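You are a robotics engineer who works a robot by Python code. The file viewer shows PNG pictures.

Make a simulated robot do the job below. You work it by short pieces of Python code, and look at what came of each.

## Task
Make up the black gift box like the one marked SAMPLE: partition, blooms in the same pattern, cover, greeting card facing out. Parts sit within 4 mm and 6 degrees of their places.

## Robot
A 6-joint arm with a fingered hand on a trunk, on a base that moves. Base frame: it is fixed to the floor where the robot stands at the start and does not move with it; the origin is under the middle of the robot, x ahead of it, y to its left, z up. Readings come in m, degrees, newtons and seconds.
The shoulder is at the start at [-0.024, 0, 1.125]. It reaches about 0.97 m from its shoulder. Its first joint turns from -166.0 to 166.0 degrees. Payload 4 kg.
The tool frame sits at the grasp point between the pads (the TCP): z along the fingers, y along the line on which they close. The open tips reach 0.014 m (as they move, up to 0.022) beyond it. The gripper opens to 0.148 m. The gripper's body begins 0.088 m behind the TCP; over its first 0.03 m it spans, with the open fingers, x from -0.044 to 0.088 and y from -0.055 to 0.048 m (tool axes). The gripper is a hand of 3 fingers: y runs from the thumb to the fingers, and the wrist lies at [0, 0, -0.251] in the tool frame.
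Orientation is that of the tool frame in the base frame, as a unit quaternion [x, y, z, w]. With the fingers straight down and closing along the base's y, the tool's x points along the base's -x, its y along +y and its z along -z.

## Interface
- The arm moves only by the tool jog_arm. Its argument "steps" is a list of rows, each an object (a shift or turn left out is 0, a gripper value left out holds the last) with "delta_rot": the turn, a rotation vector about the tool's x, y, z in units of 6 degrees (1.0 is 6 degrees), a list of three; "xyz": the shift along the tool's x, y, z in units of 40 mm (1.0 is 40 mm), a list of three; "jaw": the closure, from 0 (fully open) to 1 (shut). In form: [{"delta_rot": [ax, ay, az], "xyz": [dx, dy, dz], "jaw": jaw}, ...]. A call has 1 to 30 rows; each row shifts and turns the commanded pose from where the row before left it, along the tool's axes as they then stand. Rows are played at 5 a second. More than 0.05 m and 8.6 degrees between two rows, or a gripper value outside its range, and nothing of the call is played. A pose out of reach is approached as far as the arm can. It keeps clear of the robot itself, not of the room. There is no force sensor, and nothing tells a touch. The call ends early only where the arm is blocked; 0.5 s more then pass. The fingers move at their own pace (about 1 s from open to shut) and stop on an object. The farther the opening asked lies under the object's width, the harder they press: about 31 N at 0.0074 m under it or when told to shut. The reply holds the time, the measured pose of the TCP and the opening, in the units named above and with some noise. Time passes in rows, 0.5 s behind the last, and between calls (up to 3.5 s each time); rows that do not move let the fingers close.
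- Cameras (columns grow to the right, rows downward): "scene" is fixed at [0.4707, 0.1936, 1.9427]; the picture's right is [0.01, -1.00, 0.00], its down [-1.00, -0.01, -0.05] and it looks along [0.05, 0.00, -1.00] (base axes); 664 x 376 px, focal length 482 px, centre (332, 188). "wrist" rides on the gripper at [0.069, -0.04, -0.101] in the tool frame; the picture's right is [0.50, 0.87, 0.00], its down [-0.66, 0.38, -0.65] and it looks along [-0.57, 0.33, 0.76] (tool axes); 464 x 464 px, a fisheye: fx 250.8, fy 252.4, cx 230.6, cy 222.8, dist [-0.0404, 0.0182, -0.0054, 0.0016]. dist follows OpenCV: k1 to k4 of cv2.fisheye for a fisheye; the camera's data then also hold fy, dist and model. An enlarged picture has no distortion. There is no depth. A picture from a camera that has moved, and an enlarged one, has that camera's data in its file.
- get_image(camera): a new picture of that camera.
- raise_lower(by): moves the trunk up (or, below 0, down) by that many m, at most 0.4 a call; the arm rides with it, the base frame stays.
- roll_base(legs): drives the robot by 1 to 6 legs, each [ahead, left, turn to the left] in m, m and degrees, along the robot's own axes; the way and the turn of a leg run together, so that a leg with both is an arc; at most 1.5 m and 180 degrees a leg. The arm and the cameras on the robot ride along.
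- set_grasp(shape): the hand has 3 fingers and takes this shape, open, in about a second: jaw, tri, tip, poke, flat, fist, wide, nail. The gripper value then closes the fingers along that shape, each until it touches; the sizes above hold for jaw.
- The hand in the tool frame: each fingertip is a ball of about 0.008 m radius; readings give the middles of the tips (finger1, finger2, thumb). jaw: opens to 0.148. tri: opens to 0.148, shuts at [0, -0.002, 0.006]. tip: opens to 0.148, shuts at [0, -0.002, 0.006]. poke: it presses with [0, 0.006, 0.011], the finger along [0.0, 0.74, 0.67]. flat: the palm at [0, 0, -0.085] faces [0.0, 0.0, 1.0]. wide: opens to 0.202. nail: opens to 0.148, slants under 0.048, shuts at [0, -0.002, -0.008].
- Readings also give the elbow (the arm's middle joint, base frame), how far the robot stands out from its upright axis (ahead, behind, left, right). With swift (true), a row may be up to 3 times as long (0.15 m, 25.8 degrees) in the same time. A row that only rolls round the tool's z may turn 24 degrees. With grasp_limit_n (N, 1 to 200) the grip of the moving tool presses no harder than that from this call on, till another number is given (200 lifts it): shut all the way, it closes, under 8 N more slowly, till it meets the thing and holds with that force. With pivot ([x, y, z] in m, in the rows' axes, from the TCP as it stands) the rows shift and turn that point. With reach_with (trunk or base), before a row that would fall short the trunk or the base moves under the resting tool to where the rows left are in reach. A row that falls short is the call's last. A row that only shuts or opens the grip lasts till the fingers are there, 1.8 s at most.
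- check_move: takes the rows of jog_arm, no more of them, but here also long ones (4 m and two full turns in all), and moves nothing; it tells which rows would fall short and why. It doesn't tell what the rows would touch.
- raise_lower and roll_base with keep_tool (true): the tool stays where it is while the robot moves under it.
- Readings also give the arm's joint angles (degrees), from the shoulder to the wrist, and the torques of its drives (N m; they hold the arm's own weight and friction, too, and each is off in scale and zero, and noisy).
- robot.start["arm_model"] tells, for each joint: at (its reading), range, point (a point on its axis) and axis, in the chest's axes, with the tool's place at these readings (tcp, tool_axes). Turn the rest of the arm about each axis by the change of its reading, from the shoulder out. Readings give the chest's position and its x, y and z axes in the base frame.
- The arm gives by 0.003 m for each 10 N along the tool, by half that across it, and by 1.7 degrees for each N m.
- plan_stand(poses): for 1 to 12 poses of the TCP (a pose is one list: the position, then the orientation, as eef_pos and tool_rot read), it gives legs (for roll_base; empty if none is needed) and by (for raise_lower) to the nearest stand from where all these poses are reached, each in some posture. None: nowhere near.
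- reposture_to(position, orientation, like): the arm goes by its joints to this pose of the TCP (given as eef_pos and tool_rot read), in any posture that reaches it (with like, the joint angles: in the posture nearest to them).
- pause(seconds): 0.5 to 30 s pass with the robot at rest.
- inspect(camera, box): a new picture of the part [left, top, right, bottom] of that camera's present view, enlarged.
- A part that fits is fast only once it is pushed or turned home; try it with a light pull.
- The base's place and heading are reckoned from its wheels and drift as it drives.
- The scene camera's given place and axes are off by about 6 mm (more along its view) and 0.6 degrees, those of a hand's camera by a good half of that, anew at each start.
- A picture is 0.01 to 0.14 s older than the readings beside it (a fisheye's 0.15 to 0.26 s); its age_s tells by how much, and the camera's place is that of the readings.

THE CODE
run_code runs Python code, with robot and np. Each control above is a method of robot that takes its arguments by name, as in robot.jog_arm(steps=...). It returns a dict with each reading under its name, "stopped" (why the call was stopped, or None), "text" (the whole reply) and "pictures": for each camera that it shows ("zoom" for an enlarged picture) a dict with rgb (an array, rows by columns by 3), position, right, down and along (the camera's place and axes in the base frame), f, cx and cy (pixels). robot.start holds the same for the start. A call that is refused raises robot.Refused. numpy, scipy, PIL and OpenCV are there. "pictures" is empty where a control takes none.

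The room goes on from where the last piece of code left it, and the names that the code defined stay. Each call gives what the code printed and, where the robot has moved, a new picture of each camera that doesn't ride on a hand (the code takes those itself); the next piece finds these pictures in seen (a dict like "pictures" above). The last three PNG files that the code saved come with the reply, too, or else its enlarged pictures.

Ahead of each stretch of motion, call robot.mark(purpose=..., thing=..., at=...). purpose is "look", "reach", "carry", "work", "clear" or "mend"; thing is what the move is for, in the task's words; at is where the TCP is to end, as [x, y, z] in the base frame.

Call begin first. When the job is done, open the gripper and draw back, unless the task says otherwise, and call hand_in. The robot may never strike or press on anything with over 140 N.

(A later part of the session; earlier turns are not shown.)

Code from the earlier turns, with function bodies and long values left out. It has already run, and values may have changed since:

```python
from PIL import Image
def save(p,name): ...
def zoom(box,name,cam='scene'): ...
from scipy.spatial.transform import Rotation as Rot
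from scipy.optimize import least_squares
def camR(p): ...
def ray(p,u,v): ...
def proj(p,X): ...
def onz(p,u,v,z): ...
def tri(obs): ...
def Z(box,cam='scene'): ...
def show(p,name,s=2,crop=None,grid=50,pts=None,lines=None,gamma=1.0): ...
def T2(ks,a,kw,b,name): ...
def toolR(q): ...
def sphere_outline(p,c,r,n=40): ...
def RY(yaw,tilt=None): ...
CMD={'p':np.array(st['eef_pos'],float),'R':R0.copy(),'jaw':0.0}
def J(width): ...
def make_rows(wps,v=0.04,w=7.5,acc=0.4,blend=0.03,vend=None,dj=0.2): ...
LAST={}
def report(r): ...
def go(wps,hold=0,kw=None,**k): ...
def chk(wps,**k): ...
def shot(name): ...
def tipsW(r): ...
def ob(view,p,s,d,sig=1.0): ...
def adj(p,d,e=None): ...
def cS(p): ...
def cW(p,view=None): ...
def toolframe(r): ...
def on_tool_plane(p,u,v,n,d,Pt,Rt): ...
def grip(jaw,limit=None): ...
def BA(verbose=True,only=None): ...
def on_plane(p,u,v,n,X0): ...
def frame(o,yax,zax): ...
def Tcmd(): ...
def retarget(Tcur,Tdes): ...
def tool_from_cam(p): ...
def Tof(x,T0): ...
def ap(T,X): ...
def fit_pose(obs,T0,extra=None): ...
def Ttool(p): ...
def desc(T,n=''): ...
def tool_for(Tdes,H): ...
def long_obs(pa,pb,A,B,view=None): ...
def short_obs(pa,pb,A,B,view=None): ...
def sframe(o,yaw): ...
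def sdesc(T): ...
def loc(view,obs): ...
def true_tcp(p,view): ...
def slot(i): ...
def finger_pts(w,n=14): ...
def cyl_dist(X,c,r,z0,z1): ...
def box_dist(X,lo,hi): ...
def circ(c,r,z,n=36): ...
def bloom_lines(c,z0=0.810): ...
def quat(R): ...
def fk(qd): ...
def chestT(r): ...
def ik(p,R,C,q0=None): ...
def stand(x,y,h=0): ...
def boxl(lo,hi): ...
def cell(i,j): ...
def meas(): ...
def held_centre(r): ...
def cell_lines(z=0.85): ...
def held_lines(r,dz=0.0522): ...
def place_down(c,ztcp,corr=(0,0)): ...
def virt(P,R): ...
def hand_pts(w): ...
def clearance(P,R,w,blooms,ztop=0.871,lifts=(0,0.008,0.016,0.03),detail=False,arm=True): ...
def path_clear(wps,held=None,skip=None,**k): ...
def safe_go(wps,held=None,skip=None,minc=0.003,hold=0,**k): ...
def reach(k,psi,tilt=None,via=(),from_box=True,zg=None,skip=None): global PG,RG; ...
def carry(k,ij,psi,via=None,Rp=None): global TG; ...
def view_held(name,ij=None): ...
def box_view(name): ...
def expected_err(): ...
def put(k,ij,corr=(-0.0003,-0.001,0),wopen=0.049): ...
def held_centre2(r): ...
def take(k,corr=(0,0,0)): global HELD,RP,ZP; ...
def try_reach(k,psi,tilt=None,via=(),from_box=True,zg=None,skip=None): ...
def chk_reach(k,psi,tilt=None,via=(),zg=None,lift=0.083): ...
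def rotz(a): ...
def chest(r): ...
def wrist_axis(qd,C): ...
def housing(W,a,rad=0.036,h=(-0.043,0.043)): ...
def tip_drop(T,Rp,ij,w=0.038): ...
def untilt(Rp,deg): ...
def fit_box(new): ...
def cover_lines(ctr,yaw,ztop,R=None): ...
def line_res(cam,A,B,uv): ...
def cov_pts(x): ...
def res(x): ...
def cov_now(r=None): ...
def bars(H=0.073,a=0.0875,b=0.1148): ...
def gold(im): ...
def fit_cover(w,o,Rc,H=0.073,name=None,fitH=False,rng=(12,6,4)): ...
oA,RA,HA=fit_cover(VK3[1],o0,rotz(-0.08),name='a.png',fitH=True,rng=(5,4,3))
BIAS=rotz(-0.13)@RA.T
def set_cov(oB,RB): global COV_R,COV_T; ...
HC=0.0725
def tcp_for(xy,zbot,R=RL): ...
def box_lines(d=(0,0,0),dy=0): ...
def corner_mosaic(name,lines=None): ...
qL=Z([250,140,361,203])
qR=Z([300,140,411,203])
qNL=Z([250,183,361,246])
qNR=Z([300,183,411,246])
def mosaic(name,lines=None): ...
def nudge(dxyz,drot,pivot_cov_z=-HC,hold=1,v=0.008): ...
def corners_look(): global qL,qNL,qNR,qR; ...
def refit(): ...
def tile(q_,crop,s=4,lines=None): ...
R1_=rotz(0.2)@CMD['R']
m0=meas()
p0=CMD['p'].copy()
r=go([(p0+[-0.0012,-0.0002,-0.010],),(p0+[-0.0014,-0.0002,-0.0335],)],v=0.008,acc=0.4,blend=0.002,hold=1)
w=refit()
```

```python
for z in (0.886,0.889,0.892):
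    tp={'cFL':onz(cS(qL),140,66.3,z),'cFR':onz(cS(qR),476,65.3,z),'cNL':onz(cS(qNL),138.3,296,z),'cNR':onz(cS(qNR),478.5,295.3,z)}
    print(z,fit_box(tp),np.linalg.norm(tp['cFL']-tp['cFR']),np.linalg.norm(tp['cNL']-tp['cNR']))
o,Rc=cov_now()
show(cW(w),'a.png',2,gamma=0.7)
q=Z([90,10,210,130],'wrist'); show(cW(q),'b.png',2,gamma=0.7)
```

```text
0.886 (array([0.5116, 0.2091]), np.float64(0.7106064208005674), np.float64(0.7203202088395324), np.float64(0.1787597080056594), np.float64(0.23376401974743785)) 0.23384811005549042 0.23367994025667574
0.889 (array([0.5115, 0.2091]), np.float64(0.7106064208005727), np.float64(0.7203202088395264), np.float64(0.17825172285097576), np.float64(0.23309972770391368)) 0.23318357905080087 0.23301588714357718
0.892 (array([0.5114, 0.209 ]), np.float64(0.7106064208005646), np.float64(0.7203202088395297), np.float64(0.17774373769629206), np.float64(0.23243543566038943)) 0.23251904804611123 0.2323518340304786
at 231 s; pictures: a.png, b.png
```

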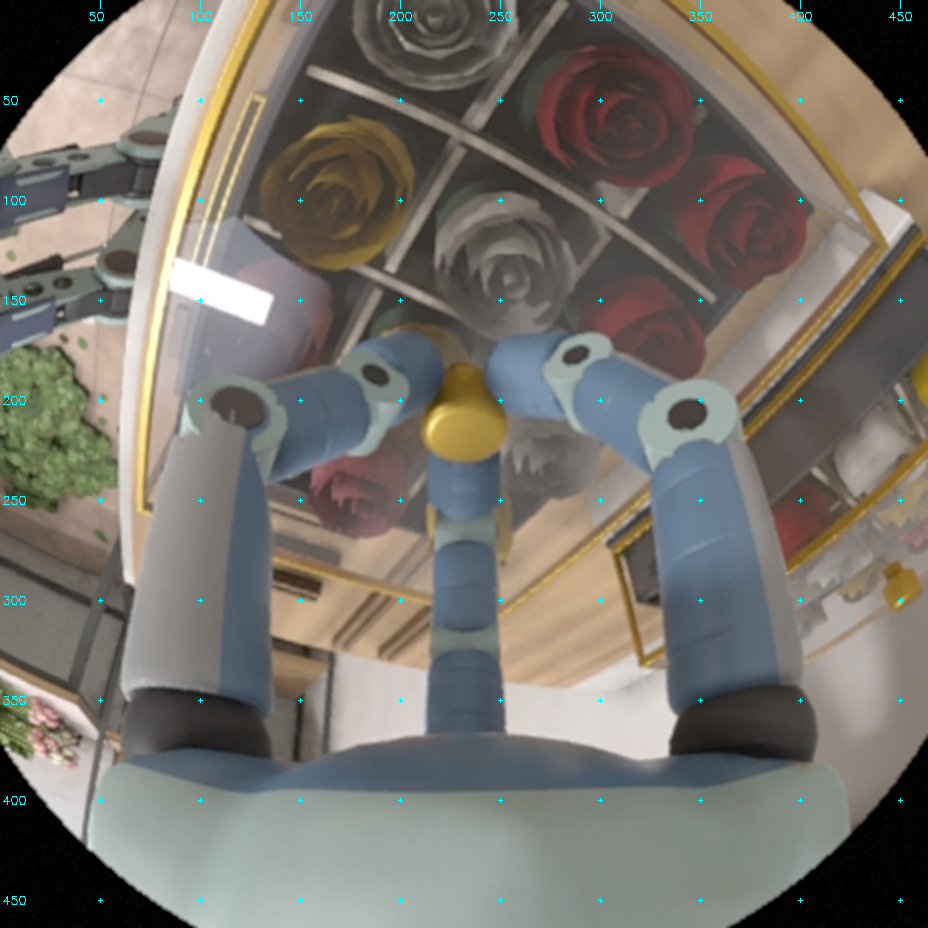

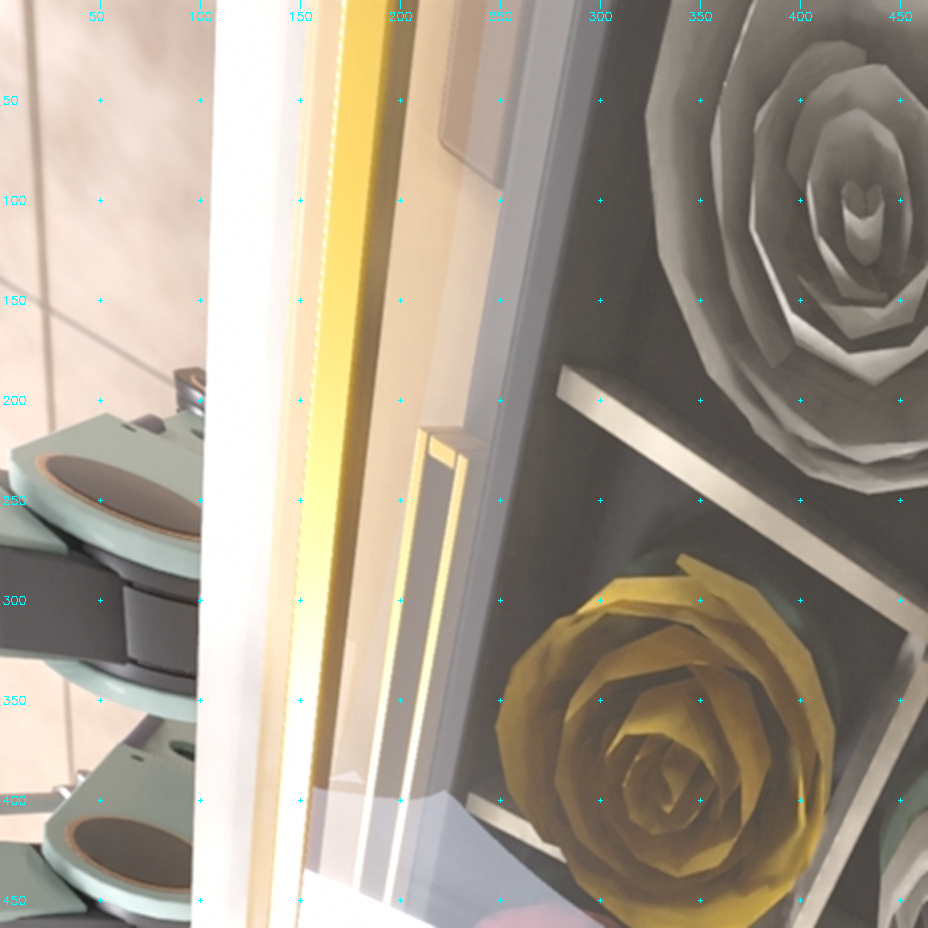

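```python
m0=meas(); robot.mark(purpose='work',thing='cover, pressed home',at=m0.tolist())
r=go([(CMD['p']+[0,0,-0.003],)],v=0.003,acc=1,hold=1); print(meas()-m0,r['joint torques'],r['fingertips'])
```

```text
t 232.4 pos [0.5104 0.2086 0.9069] err mm [-1.1 -1.   6.5] rot err [ 0.13 -0.1  -0.07] w 0.0172 stop None
[-0.0001  0.0001 -0.0004] [-0.75, -14.9, 0.88, -3.83, 0.01, -0.13, -0.12] [[0.0122, 0.0068, 0.0048], [-0.015, 0.0091, 0.0048], [0.0001, -0.0152, 0.0069]]
at 232 s; pictures: scene
```

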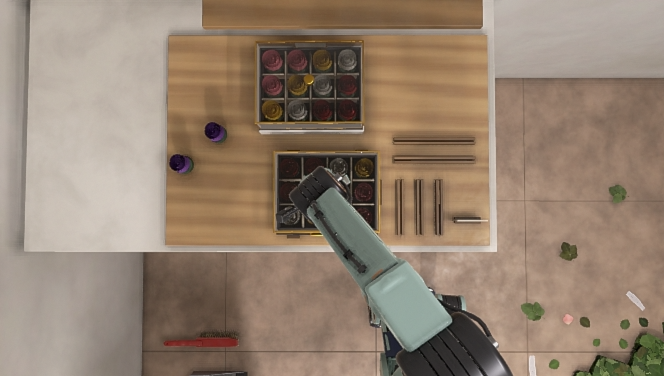

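```python
robot.mark(purpose='clear',thing='cover',at=(meas()+[0,0,0.035]).tolist())
r=go([(CMD['p']+[0,0,0.0052],)],v=0.006,acc=1)
r=grip(J(0.036))
OFF=np.array([0.0012,-0.002,0])
RG=RY(90-0.6); CARD=np.array([0.4512,-0.1178,0.8607])
PG=CARD+OFF+[0,0,-0.0048]-RG@[0,-0.003,0.0055]; print(PG)
robot.mark(purpose='reach',thing='greeting card',at=PG.tolist())
p0=CMD['p'].copy()
wp=[(p0+[0,0,0.036],),((0.47,0.03,0.935),RG,J(0.024)),(PG+[0.001,0.005,0.045],),(PG+[0,0,0.024],)]
r=safe_go(wp,v=0.045,w=8,blend=0.02,acc=0.34,hold=1)
pB=Z([262,140,394,246]); show(cS(pB),'a.png',2,gamma=0.7)
def card_lines(top,R):
    K=np.array([[0,0.034,0],[0,-0.034,0],[0,-0.034,-0.05],[0,0.034,-0.05],[0,0.034,0]]); return [(K+[s_,0,0])@R.T+top for s_ in (-0.001,0.001)]
pc1=Z([140,70,340,270],'wrist'); show(cW(pc1),'b.png',2,gamma=0.8,lines=card_lines(CARD+OFF,rotz(0.67))); LC1=dict(LAST)
pH=Z([300,215,356,247]); show(cS(pH),'c.png',2,gamma=0.7,grid=25)
```

```text
t 233.1 pos [0.5105 0.2085 0.9074] err mm [-1.  -1.1  1.8] rot err [ 0.21 -0.02 -0.07] w 0.0172 stop None
t 234.1 pos [0.5104 0.2085 0.9072] err mm [-1.1 -1.1  1.6] rot err [ 0.04 -0.02  0.09] w 0.0373 stop None
[[0.0213, 0.0128, 0.0054], [-0.0234, 0.014, 0.006], [-0.0002, -0.026, 0.0063]]
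[ 0.4554 -0.1198  0.8614]
clearance (0.0291, 'W2*', 0) rows 11
t 236.9 pos [ 0.4555 -0.1195  0.8863] err mm [0.1 0.3 0.9] rot err [ 0.08 -0.24 -0.11] w 0.0236 stop None
at 237 s; pictures: scene, a.png, b.png, c.png
```

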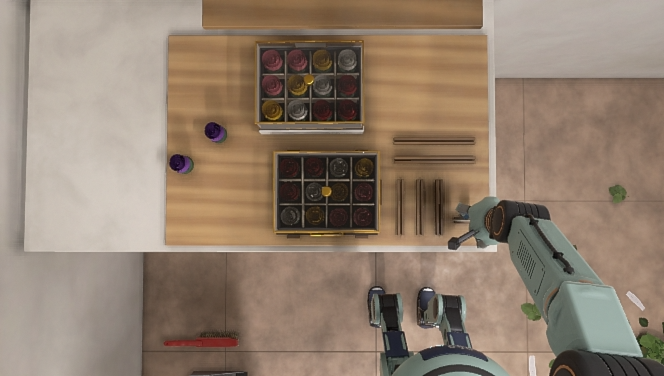

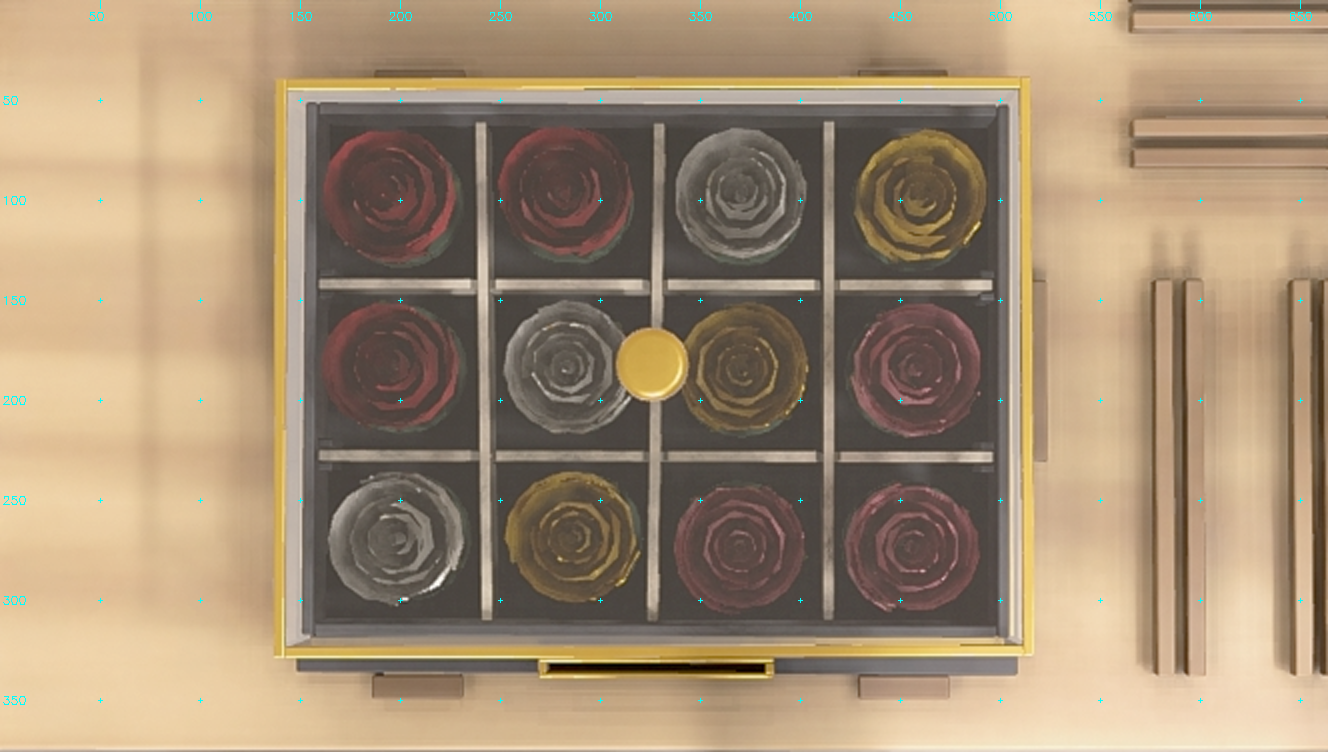

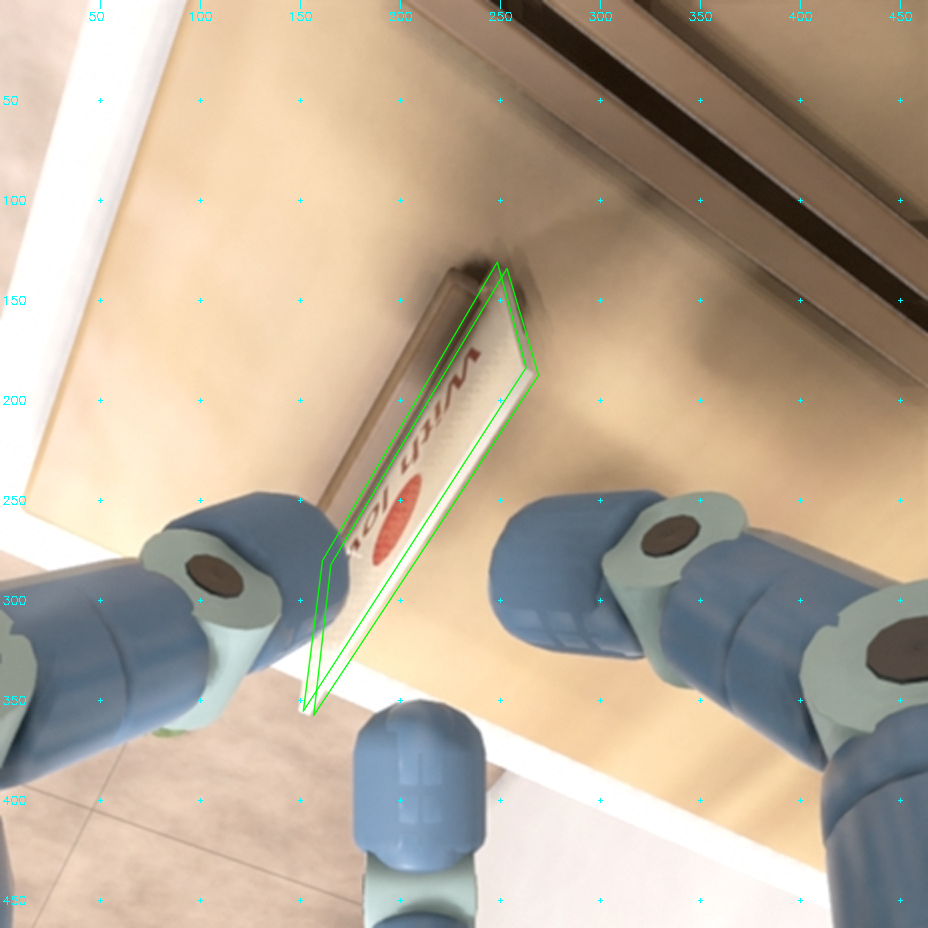

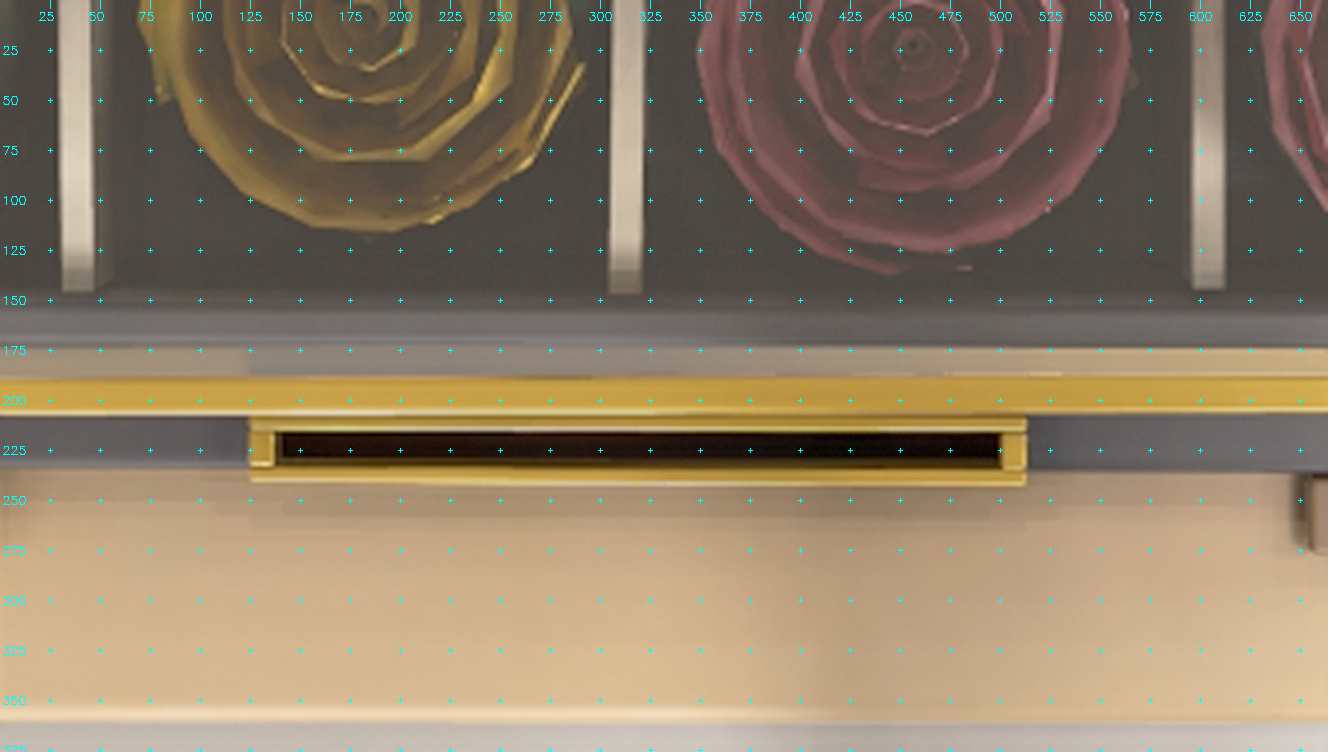

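```python
c=cS(pH); ZH=0.8327
SL={'bL':onz(c,137.5,215.7,ZH),'bR':onz(c,500.5,216.7,ZH),'fL':onz(c,137.5,233,ZH),'fR':onz(c,500.5,234.8,ZH)}
HO={'bL':onz(c,124.5,208.5,ZH),'bR':onz(c,513,209.5,ZH),'fL':onz(c,124.7,240.7,ZH),'fR':onz(c,513,243,ZH)}
print(SL); print(HO); SC=np.mean(list(SL.values()),0); e=(SL['bL']+SL['fL']-SL['bR']-SL['fR'])/2; syaw=np.degrees(np.arctan2(-e[0],e[1])); print('slot',SC,np.linalg.norm(e),syaw)
CF=onz(c,320,207.3,0.8905); print('cover face',CF, CF[0]-SC[0])
COVB=((CF[0],0.09,0.81),(0.60,0.33,0.8905))
def ins_pose(th,depth,rel=0,yaw=None,pinch=0.0048):
    "card leaned th, its back bottom corner at depth below the mouth, mid-plane crossing the mouth 0.0 from the slot's centre at depth 0"
    Rc=rotz(syaw if yaw is None else yaw)@Rot.from_euler('y',-th,degrees=True).as_matrix()
    lip=SC+rotz(syaw)@[-0.00175+0.0010/np.cos(np.radians(th))+0.0003,0,0]
    bot=lip-Rc[:,2]*depth/np.cos(np.radians(th)); Rt=Rot.from_euler('y',-rel,degrees=True).as_matrix()@Rc@RY(90)
    return bot+Rc[:,2]*(0.05-pinch)-Rt@[0,-0.003,0.0055],Rt,bot,Rc
for th in (14,16,18,20,22):
    dmax=(0.0035-0.0019/np.cos(np.radians(th)))/np.tan(np.radians(th)); out=[]
    for rel in (0,5):
      P_,R_,bot,_=ins_pose(th,dmax,rel)
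      for w_ in (0.0,0.008):
        X,rad=finger_pts(w_,20); rad=rad-0.0007; X=X@R_.T+P_; out.append(round(float((box_dist(X,*COVB)-rad).min()*1000),1))
    print(th,'depth',round(dmax*1000,1),out)
```

```text
{'bL': array([0.4174, 0.2434, 0.8327]), 'bR': array([0.418 , 0.1726, 0.8327]), 'fL': array([0.414 , 0.2434, 0.8327]), 'fR': array([0.4145, 0.1725, 0.8327])}
{'bL': array([0.4188, 0.246 , 0.8327]), 'bR': array([0.4195, 0.1701, 0.8327]), 'fL': array([0.4125, 0.2459, 0.8327]), 'fR': array([0.4129, 0.1701, 0.8327])}
slot [0.416  0.208  0.8327] 0.07085465830264216 0.4411236524636901
cover face [0.4223 0.2069 0.8905] 0.0063056914662290575
14 depth 6.2 [-5.6, -7.4, -3.8, -5.4]
16 depth 5.3 [-3.3, -5.0, -1.4, -3.0]
18 depth 4.6 [-1.0, -2.7, 0.9, -0.7]
20 depth 4.1 [1.2, -0.4, 3.1, 1.5]
22 depth 3.6 [3.5, 1.9, 5.3, 3.7]
at 237 s; pictures: none, as the robot has not moved
```

```python
d=PG+np.array([-0.0002,0,0])-expected_err()-CMD['p']; p0=CMD['p'].copy(); print(d)
r=go([(p0+d*[1,1,0.4],None,J(0.016)),(p0+d,)],v=0.012,acc=0.5,blend=0.004,hold=1)
pc2=Z([140,70,340,270],'wrist'); show(cW(pc2),'a.png',2,gamma=0.8,lines=card_lines(CARD+OFF,rotz(0.67))); LC2=dict(LAST)
P,R=toolframe(LAST); print(np.array(LAST['fingertips'])@R.T+P)
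```

```text
[ 0.0003 -0.0002 -0.0242]
t 238.0 pos [ 0.4551 -0.1207  0.8621] err mm [-0.6 -0.8  0.9] rot err [ 0.08 -0.24 -0.2 ] w 0.0146 stop None
[[ 0.462  -0.1093  0.8572]
 [ 0.463  -0.1324  0.8576]
 [ 0.441  -0.1209  0.8573]]
at 238 s; pictures: scene, a.png
```

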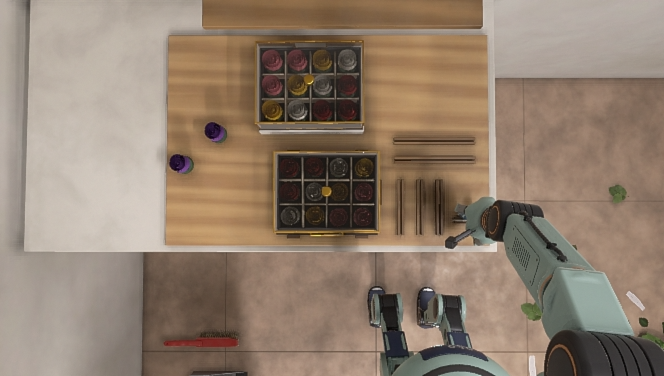

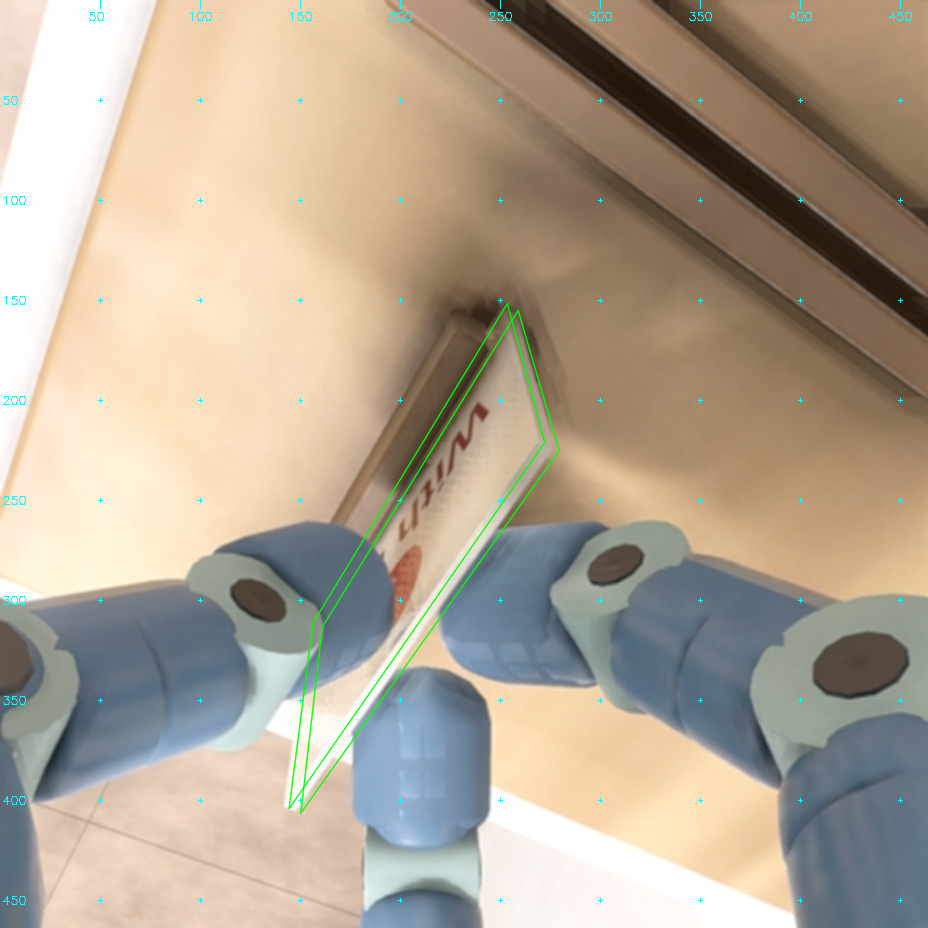

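```python
zA=Z([235,145,285,195],'wrist'); zB=Z([180,215,230,265],'wrist'); zC=Z([225,115,275,165],'wrist')
def trio(qs,name,lines=None,gamma=1.0):
    T=[]
    for q_ in qs:
        show(cW(q_),'/tmp/t.bmp',1,gamma=gamma,lines=lines); T.append(np.array(Image.open('/tmp/t.bmp')))
    Image.fromarray(np.hstack(T)).save(name)
trio([zA,zB,zC],'a.png',gamma=1.3)
ob=[(pc1,(-0.00095,0.034,0),(262.3,183.5)),(pc1,(0.00095,0.034,0),(268,187)),(pc1,(-0.00095,-0.034,0),(149.5,355)),(pc1,(0.00095,-0.034,0),(155.5,358)),
    (pc2,(-0.00095,0.034,0),(271.5,220.5)),(pc2,(0.00095,0.034,0),(278,225)),(pc2,(-0.00095,-0.034,0),(141.8,402.5)),(pc2,(0.00095,-0.034,0),(148.5,406))]
def res(x): return np.concatenate([proj(cW(q_),np.array([CARD+OFF+x[:3]/1000+rotz(0.67+x[3])@np.array(k_)]))[0]-uv for q_,k_,uv in ob])
sl=least_squares(res,np.zeros(4)); print(sl.x,np.round(sl.fun,1))
```

```text
[-0.5092 -0.0524 -0.0159 -0.3406] [-0.2 -0.   0.1  0.1  0.4 -0.1 -0.7 -1.  -0.2  0.3  0.2 -0.2  0.7  1.1 -0.4 -0.2]
at 238 s; pictures: a.png
```

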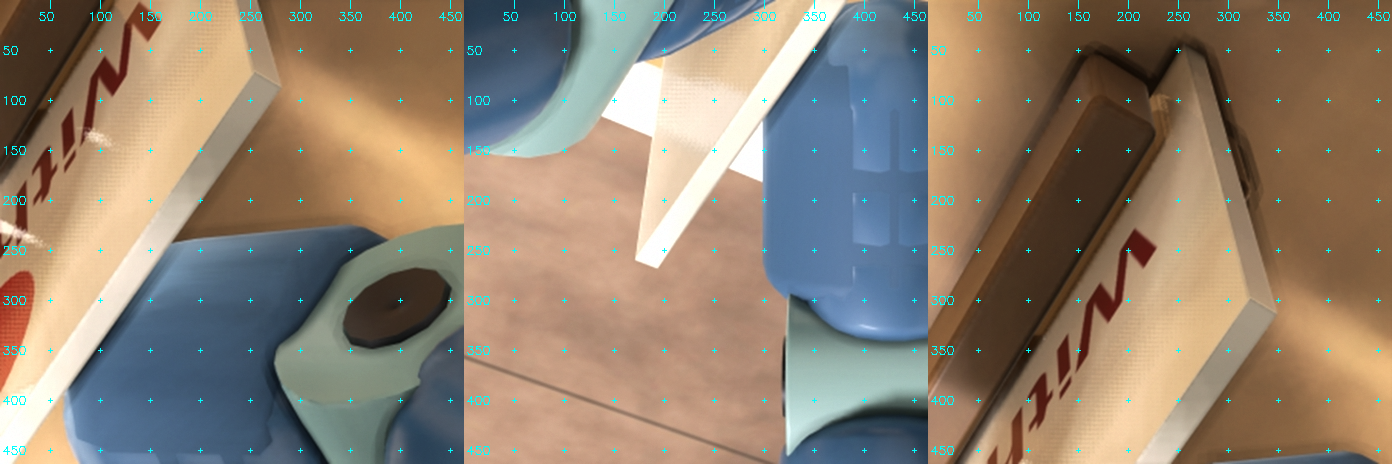

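```python
r=grip(1.0,10)
P,RP=toolframe(r); TOPW=CARD+OFF+sl.x[:3]/1000
CT=RP.T@(TOPW-P); CT[1]=-0.003; CR=RY(90).T.copy(); print(CT,RP.T@(TOPW-P),np.degrees(Rot.from_matrix(RP@CR).as_rotvec()))
TH=21.0
def card_target(th,depth,dx=0.0003,off=None,yaw=None):
    "tool pose that puts the card's bottom middle at this depth under the mouth, its front face dx behind the front lip"
    off=OFF if off is None else off; yaw=syaw if yaw is None else yaw
    Rc=rotz(yaw)@Rot.from_euler('y',-th,degrees=True).as_matrix()
    lip=SC+off+rotz(yaw)@[-0.00175+0.00095/np.cos(np.radians(th))+dx,0,0]
    bot=lip-Rc[:,2]*depth/np.cos(np.radians(th)); Rt=Rc@CR.T
    return bot+Rc[:,2]*0.05-Rt@CT,Rt
Pi,Ri=card_target(TH,0.0035); Pa,_=card_target(TH,-0.012); Pb,_=card_target(TH,-0.024); print(Pi,Pa)
p0=CMD['p'].copy()
wp=[(p0+[0,0,0.03],),((0.41,-0.02,0.912),RY(89.5,[0,-12,0])),(Pb+[-0.003,-0.035,0.002],Ri),(Pb,),(Pa,)]
rows,path=make_rows(wp,v=0.04,w=6,blend=0.018,acc=0.25)
out=[]
for p_,R_,j in path:
    X,rad=finger_pts(0.0,10); X=X@R_.T+p_; Cn=np.array([p_+R_@CT+R_@CR@[0,s_,-h_] for s_ in(-0.034,0,0.034) for h_ in(0,0.05)])
    out.append((round(float((box_dist(X,*COVB)-rad).min()),4),round(float(box_dist(Cn,*COVB).min()),4),round(float(Cn[:,2].min()),4)))
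print(out); print(robot.check_move(steps=rows)['text'][:200])
pc3=Z([140,70,340,270],'wrist')
def card_now(r=None):
    P,R=toolframe(r or LAST); return P+R@CT,R@CR
show(cW(pc3),'a.png',2,gamma=0.8,lines=card_lines(*card_now()))
```

```text
t 239.1 pos [ 0.455  -0.1207  0.8623] err mm [-0.7 -0.8  1.1] rot err [ 0.08 -0.24 -0.2 ] w 0.0029 stop None
[[0.0055, 0.0037, 0.0059], [-0.0054, 0.0035, 0.005], [-0.0011, -0.0088, 0.0045]]
[ 0.0009 -0.003   0.0016] [ 0.0009 -0.0031  0.0016] [ 0.081  -0.2429  0.4049]
[0.4024 0.205  0.8785] [0.3965 0.205  0.894 ]
[(0.1619, 0.1751, 0.819), (0.1616, 0.1716, 0.8368), (0.1413, 0.1478, 0.8452), (0.1136, 0.1144, 0.8522), (0.0874, 0.0808, 0.8592), (0.0561, 0.0446, 0.8604), (0.0283, 0.0117, 0.8599), (0.0141, 0.0121, 0.8595), (0.0168, 0.0142, 0.8591), (0.0198, 0.0166, 0.8588), (0.019, 0.016, 0.8577), (0.0148, 0.0132, 0.8534), (0.0096, 0.0099, 0.8447)]
every row is in reach
fingertips at the last pose, as now bent (base frame): [[0.402, 0.211, 0.892], [0.402, 0.199, 0.891], [0.39, 0.205, 0.887]]
at 239 s; pictures: scene, a.png
```

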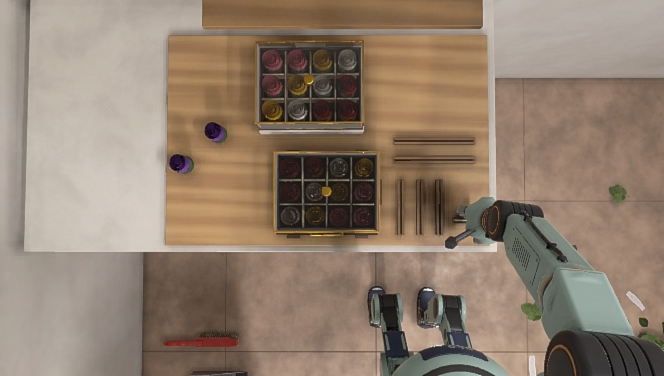

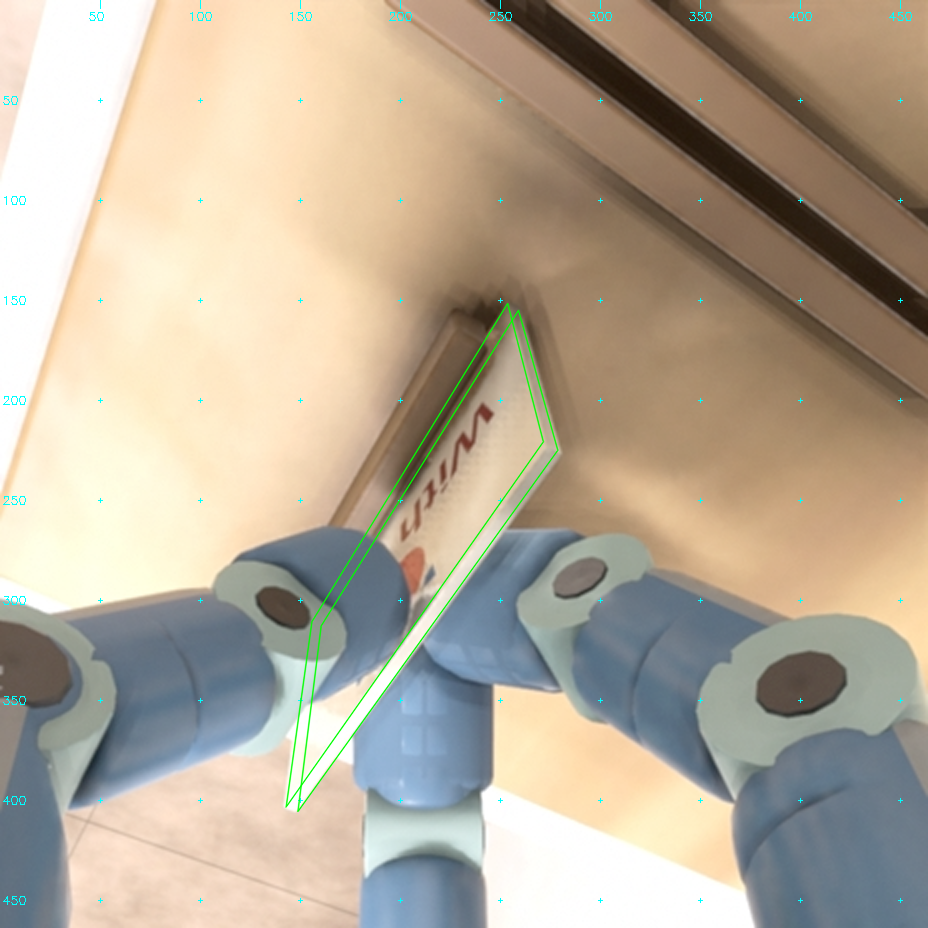

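```python
robot.mark(purpose='carry',thing='greeting card into its holder',at=Pi.tolist())
wp=[(p0+[0,0,0.032],),((0.398,-0.015,0.91),RY(89.5,[0,-13,0])),(Pb+[-0.004,-0.035,0.002],Ri),(Pb,),(Pa,)]
r=go(wp,v=0.036,w=5.5,blend=0.018,acc=0.25,hold=2); print(r['joint angles'])
def holder_lines(off=None):
    off=OFF if off is None else off
    return [np.array([D[k] for k in('bL','bR','fR','fL','bL')])+off for D in (SL,HO)]
pd1=Z([140,50,340,250],'wrist'); LD1=dict(LAST)
show(cW(pd1),'a.png',2,gamma=0.8); show(cW(pd1),'b.png',2,gamma=0.8,lines=card_lines(*card_now())+holder_lines())
q=Z([270,200,381,263]); show(cS(q),'c.png',2,gamma=0.7,lines=card_lines(card_now()[0]-OFF,card_now()[1]))
```

```text
t 242.6 pos [0.395  0.2057 0.8959] err mm [-1.5  0.7  1.9] rot err [ 0.27 -0.01 -0.14] w 0.0017 stop None
[-50.2, 23.6, 0.0, 129.6, -72.0, 22.4, 116.5]
at 243 s; pictures: scene, a.png, b.png, c.png
```

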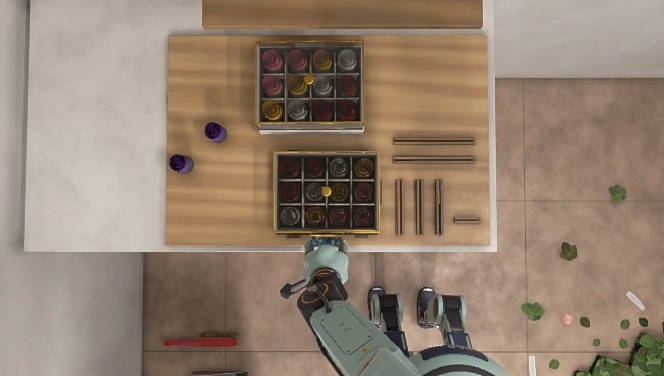

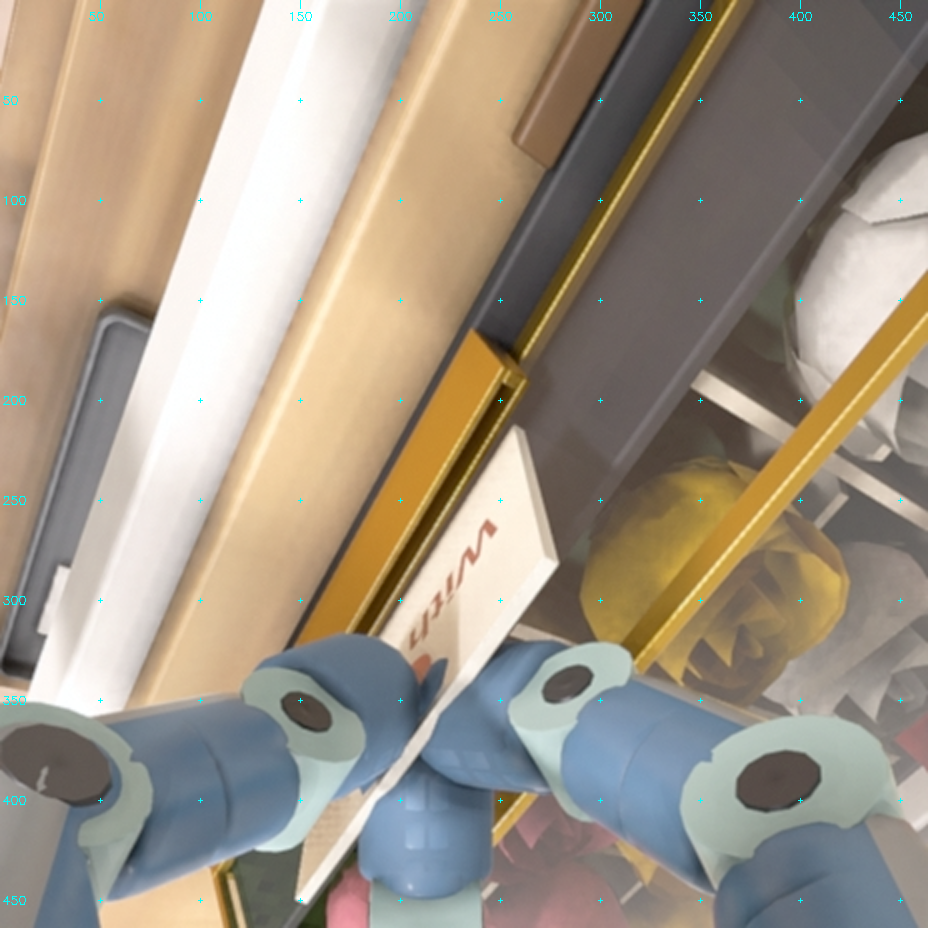

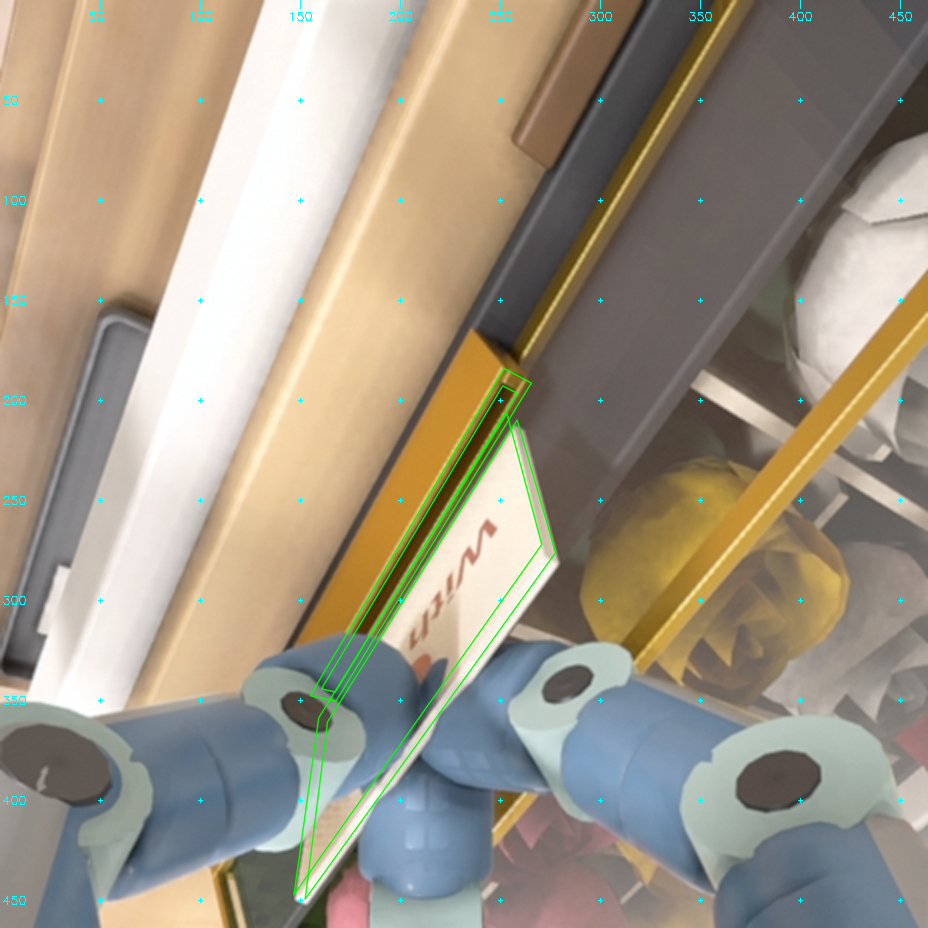

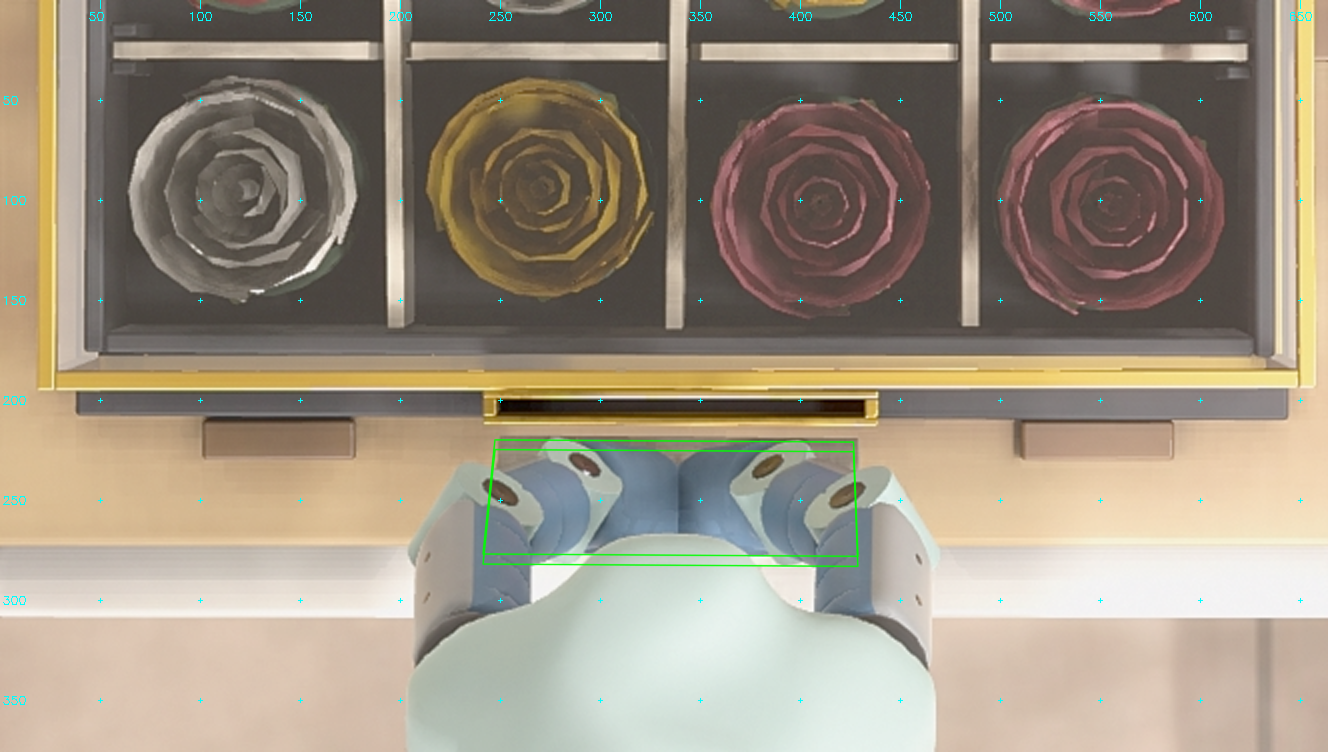

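```python
def card_look():
    global zA,zB,zC,pH2
    zA=Z([226,112,276,162],'wrist'); zB=Z([235,150,285,200],'wrist'); zC=Z([180,215,230,265],'wrist')
    show(cW(zA),'a.png',2,gamma=0.9,grid=25); trio([zB,zC],'b.png',gamma=1.1)
    pH2=Z([302,224,354,253]); show(cS(pH2),'c.png',2,gamma=0.6,grid=25)
card_look()
```

```text
at 243 s; pictures: a.png, b.png, c.png
```

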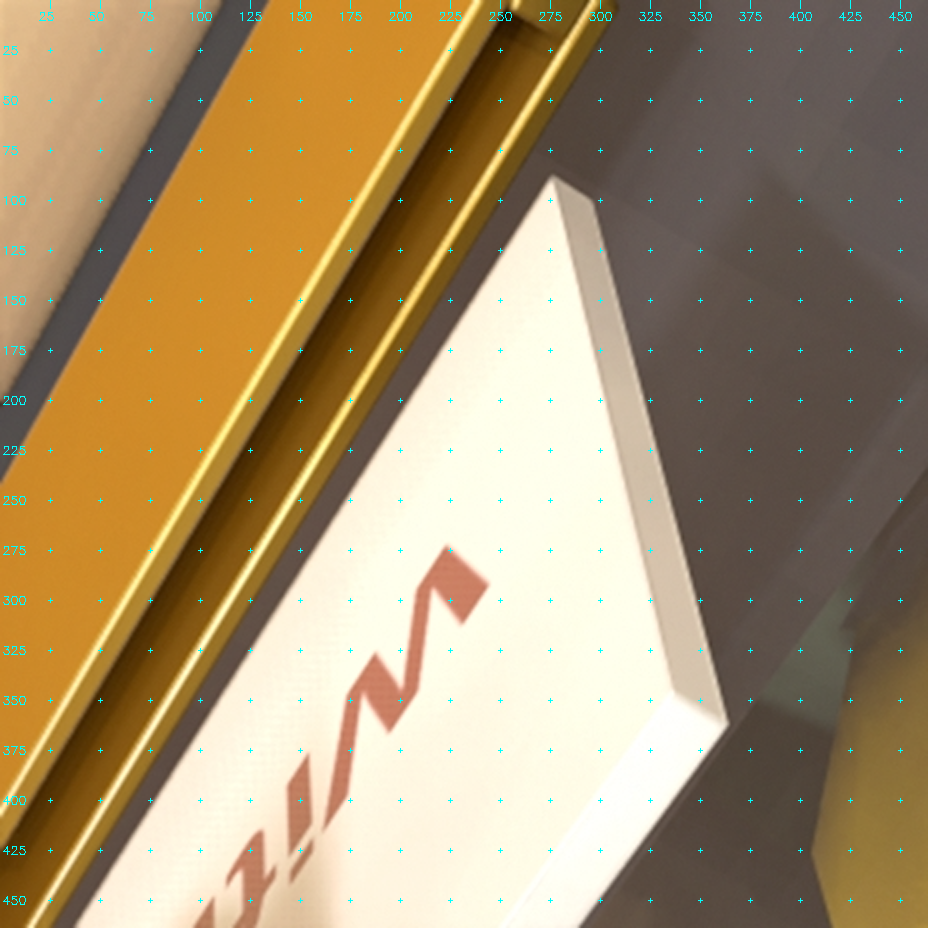

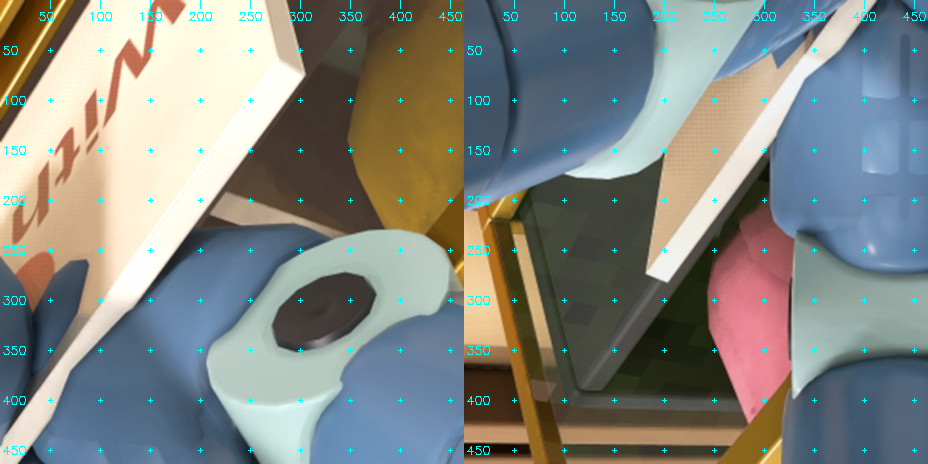

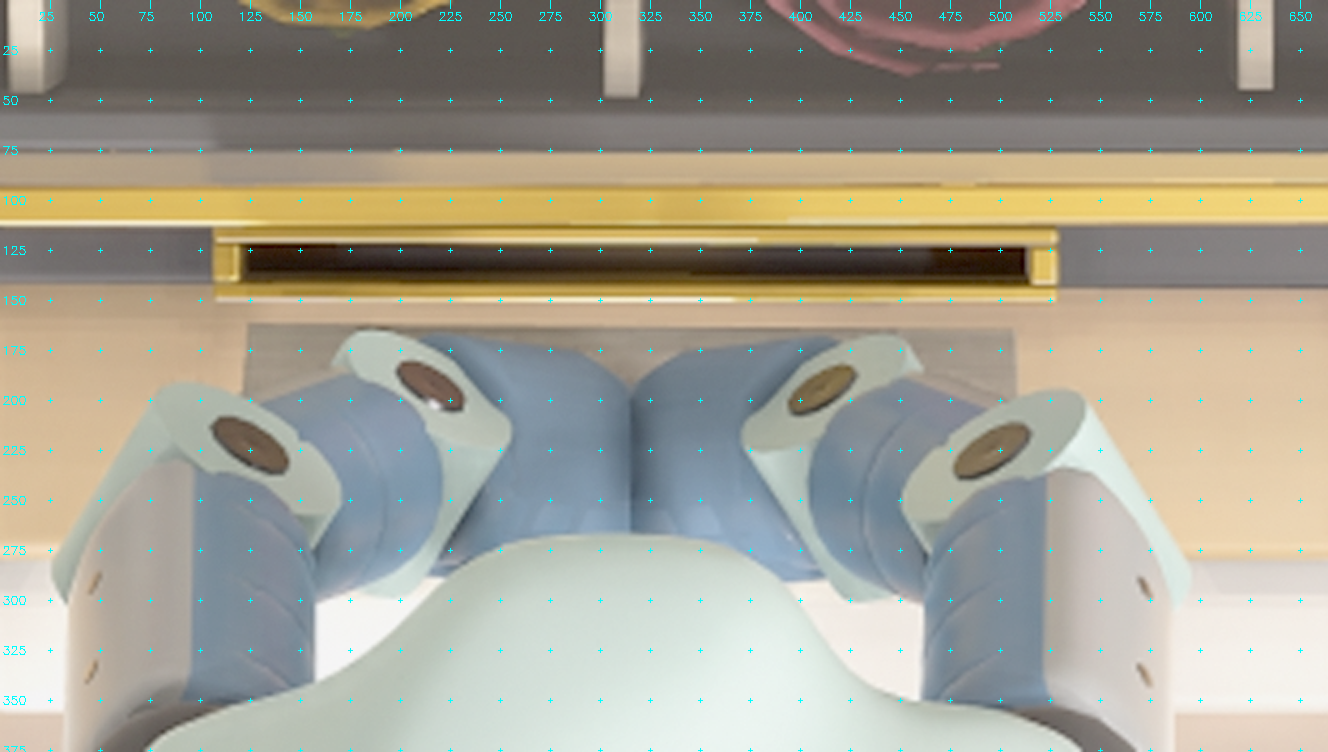

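```python
HT=0.0497; T2=0.00095
CP={'bfL':(-T2,0.034,-HT),'bbL':(T2,0.034,-HT),'bfR':(-T2,-0.034,-HT),'bbR':(T2,-0.034,-HT),'tfL':(-T2,0.034,0),'tbL':(T2,0.034,0),'tfR':(-T2,-0.034,0),'tbR':(T2,-0.034,0)}
HP={'s'+k:v for k,v in SL.items()}; HP.update({'o'+k:v for k,v in HO.items()}); HP['ufL']=HO['fL']-[0,0,0.018]; HP['ufR']=HO['fR']-[0,0,0.018]
def fit_card(obS,obW,verbose=True,prior=0.15):
    top0,R0_=card_now()
    def pts(x):
        Rc=Rot.from_rotvec(np.radians(x[3:6])).as_matrix()@R0_; D={k:top0-OFF+x[:3]/1000+Rc@np.array(v) for k,v in CP.items()}; D.update(HP); return D,Rc
    cS_={id(q_):cS(q_) for q_,*_ in obS}; cW_={id(q_):cW(q_) for q_,*_ in obW}
    def res(x):
        D,_=pts(x); out=[]; off=OFF+x[6:9]/1000
        for obs,cams,o_ in ((obS,cS_,np.zeros(3)),(obW,cW_,off)):
            for q_,k,uv in obs:
                cam=cams[id(q_)]; mm=np.linalg.norm(D['sfL']-cam['position'])/cam['f']*1000/0.12
                if isinstance(k,tuple): out.append(line_res(cam,D[k[0]]+o_,D[k[1]]+o_,uv)*mm)
                else: out+=list((proj(cam,np.array([D[k]+o_]))[0]-uv)*mm)
        return np.r_[out,x[3:6]*prior,x[6:9]*0.3,(x[:3]+x[6:9])*prior]
    s_=least_squares(res,np.zeros(9)); D,Rc=pts(s_.x); Jm=s_.jac
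    if verbose: print('x',np.round(s_.x,2),'\nres',np.round(s_.fun,1))
    Rs=rotz(syaw)
    for k in ('bfL','bbL','bfR','bbR'): print(k,np.round(Rs.T@(D[k]-SC)*1000,2),end='  ')
    print('\nlean/roll/yaw',np.round(Rot.from_matrix(Rs.T@Rc).as_euler('xyz',degrees=True),2))
    return s_.x,D,Rc
obS=[(pH2,'bbL',(123.7,161.3)),(pH2,'bbR',(506.8,163.8))]
obW=[(zA,'bfL',(276.5,87.3)),(zA,'bbL',(296.3,99.5)),(zA,'tfL',(337.5,345.5)),(zA,'tbL',(364,361.7)),(zA,('bfL','bfR'),(37.5,464)),(zC,'tfR',(182,272.5)),(zC,'tbR',(203.5,281.5)),
     (zA,('ofL','ofR'),(234,0)),(zA,('ofL','ofR'),(0,398.5)),(zA,('sfL','sfR'),(250,0)),(zA,('sfL','sfR'),(0,424)),(zA,('sbL','sbR'),(290,5)),(zA,('sbL','sbR'),(12,464)),(zA,('obL','obR'),(307,5)),(zA,('obL','obR'),(27,464)),
     (pd1,'ofL',(252.3,183.3)),(pd1,'obL',(263,190)),(pd1,'ufL',(236.5,164))]
xc,D,Rc=fit_card(obS,obW)
c=cS(pH2); print([np.round((onz(c,*uv,ZH)-SC)*1000,2) for uv in ((121,121.7),(513.5,123),(121,141),(513.5,143))])
```

```text
x [ 0.49 -0.85  1.54  0.29 -0.89 -0.22  0.43 -0.12 -1.44] 
res [ -1.6  -0.3   0.4   1.5   0.2   0.7  -0.4   0.8  -0.1   0.4  -0.8  -0.3   0.3   1.   -0.2   0.5  -0.8   3.3   2.5   3.9   2.4   0.5   0.1  -0.5
  -1.2  -3.2   0.    5.6   1.6 -11.2  -7.5   0.   -0.1  -0.    0.1  -0.   -0.4   0.1  -0.1   0. ]
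bfL [-6.07 34.26 16.04]  bbL [-4.31 34.24 16.75]  bfR [ -6.49 -33.73  15.38]  bbR [ -4.72 -33.75  16.08]  
lean/roll/yaw [  0.6  -21.9   -0.58]
[array([ 1.52, 35.39,  0.  ]), array([  2.1 , -35.11,   0.  ]), array([-1.93, 35.34,  0.  ]), array([ -1.48, -35.15,   0.  ])]
at 243 s; pictures: none, as the robot has not moved
```

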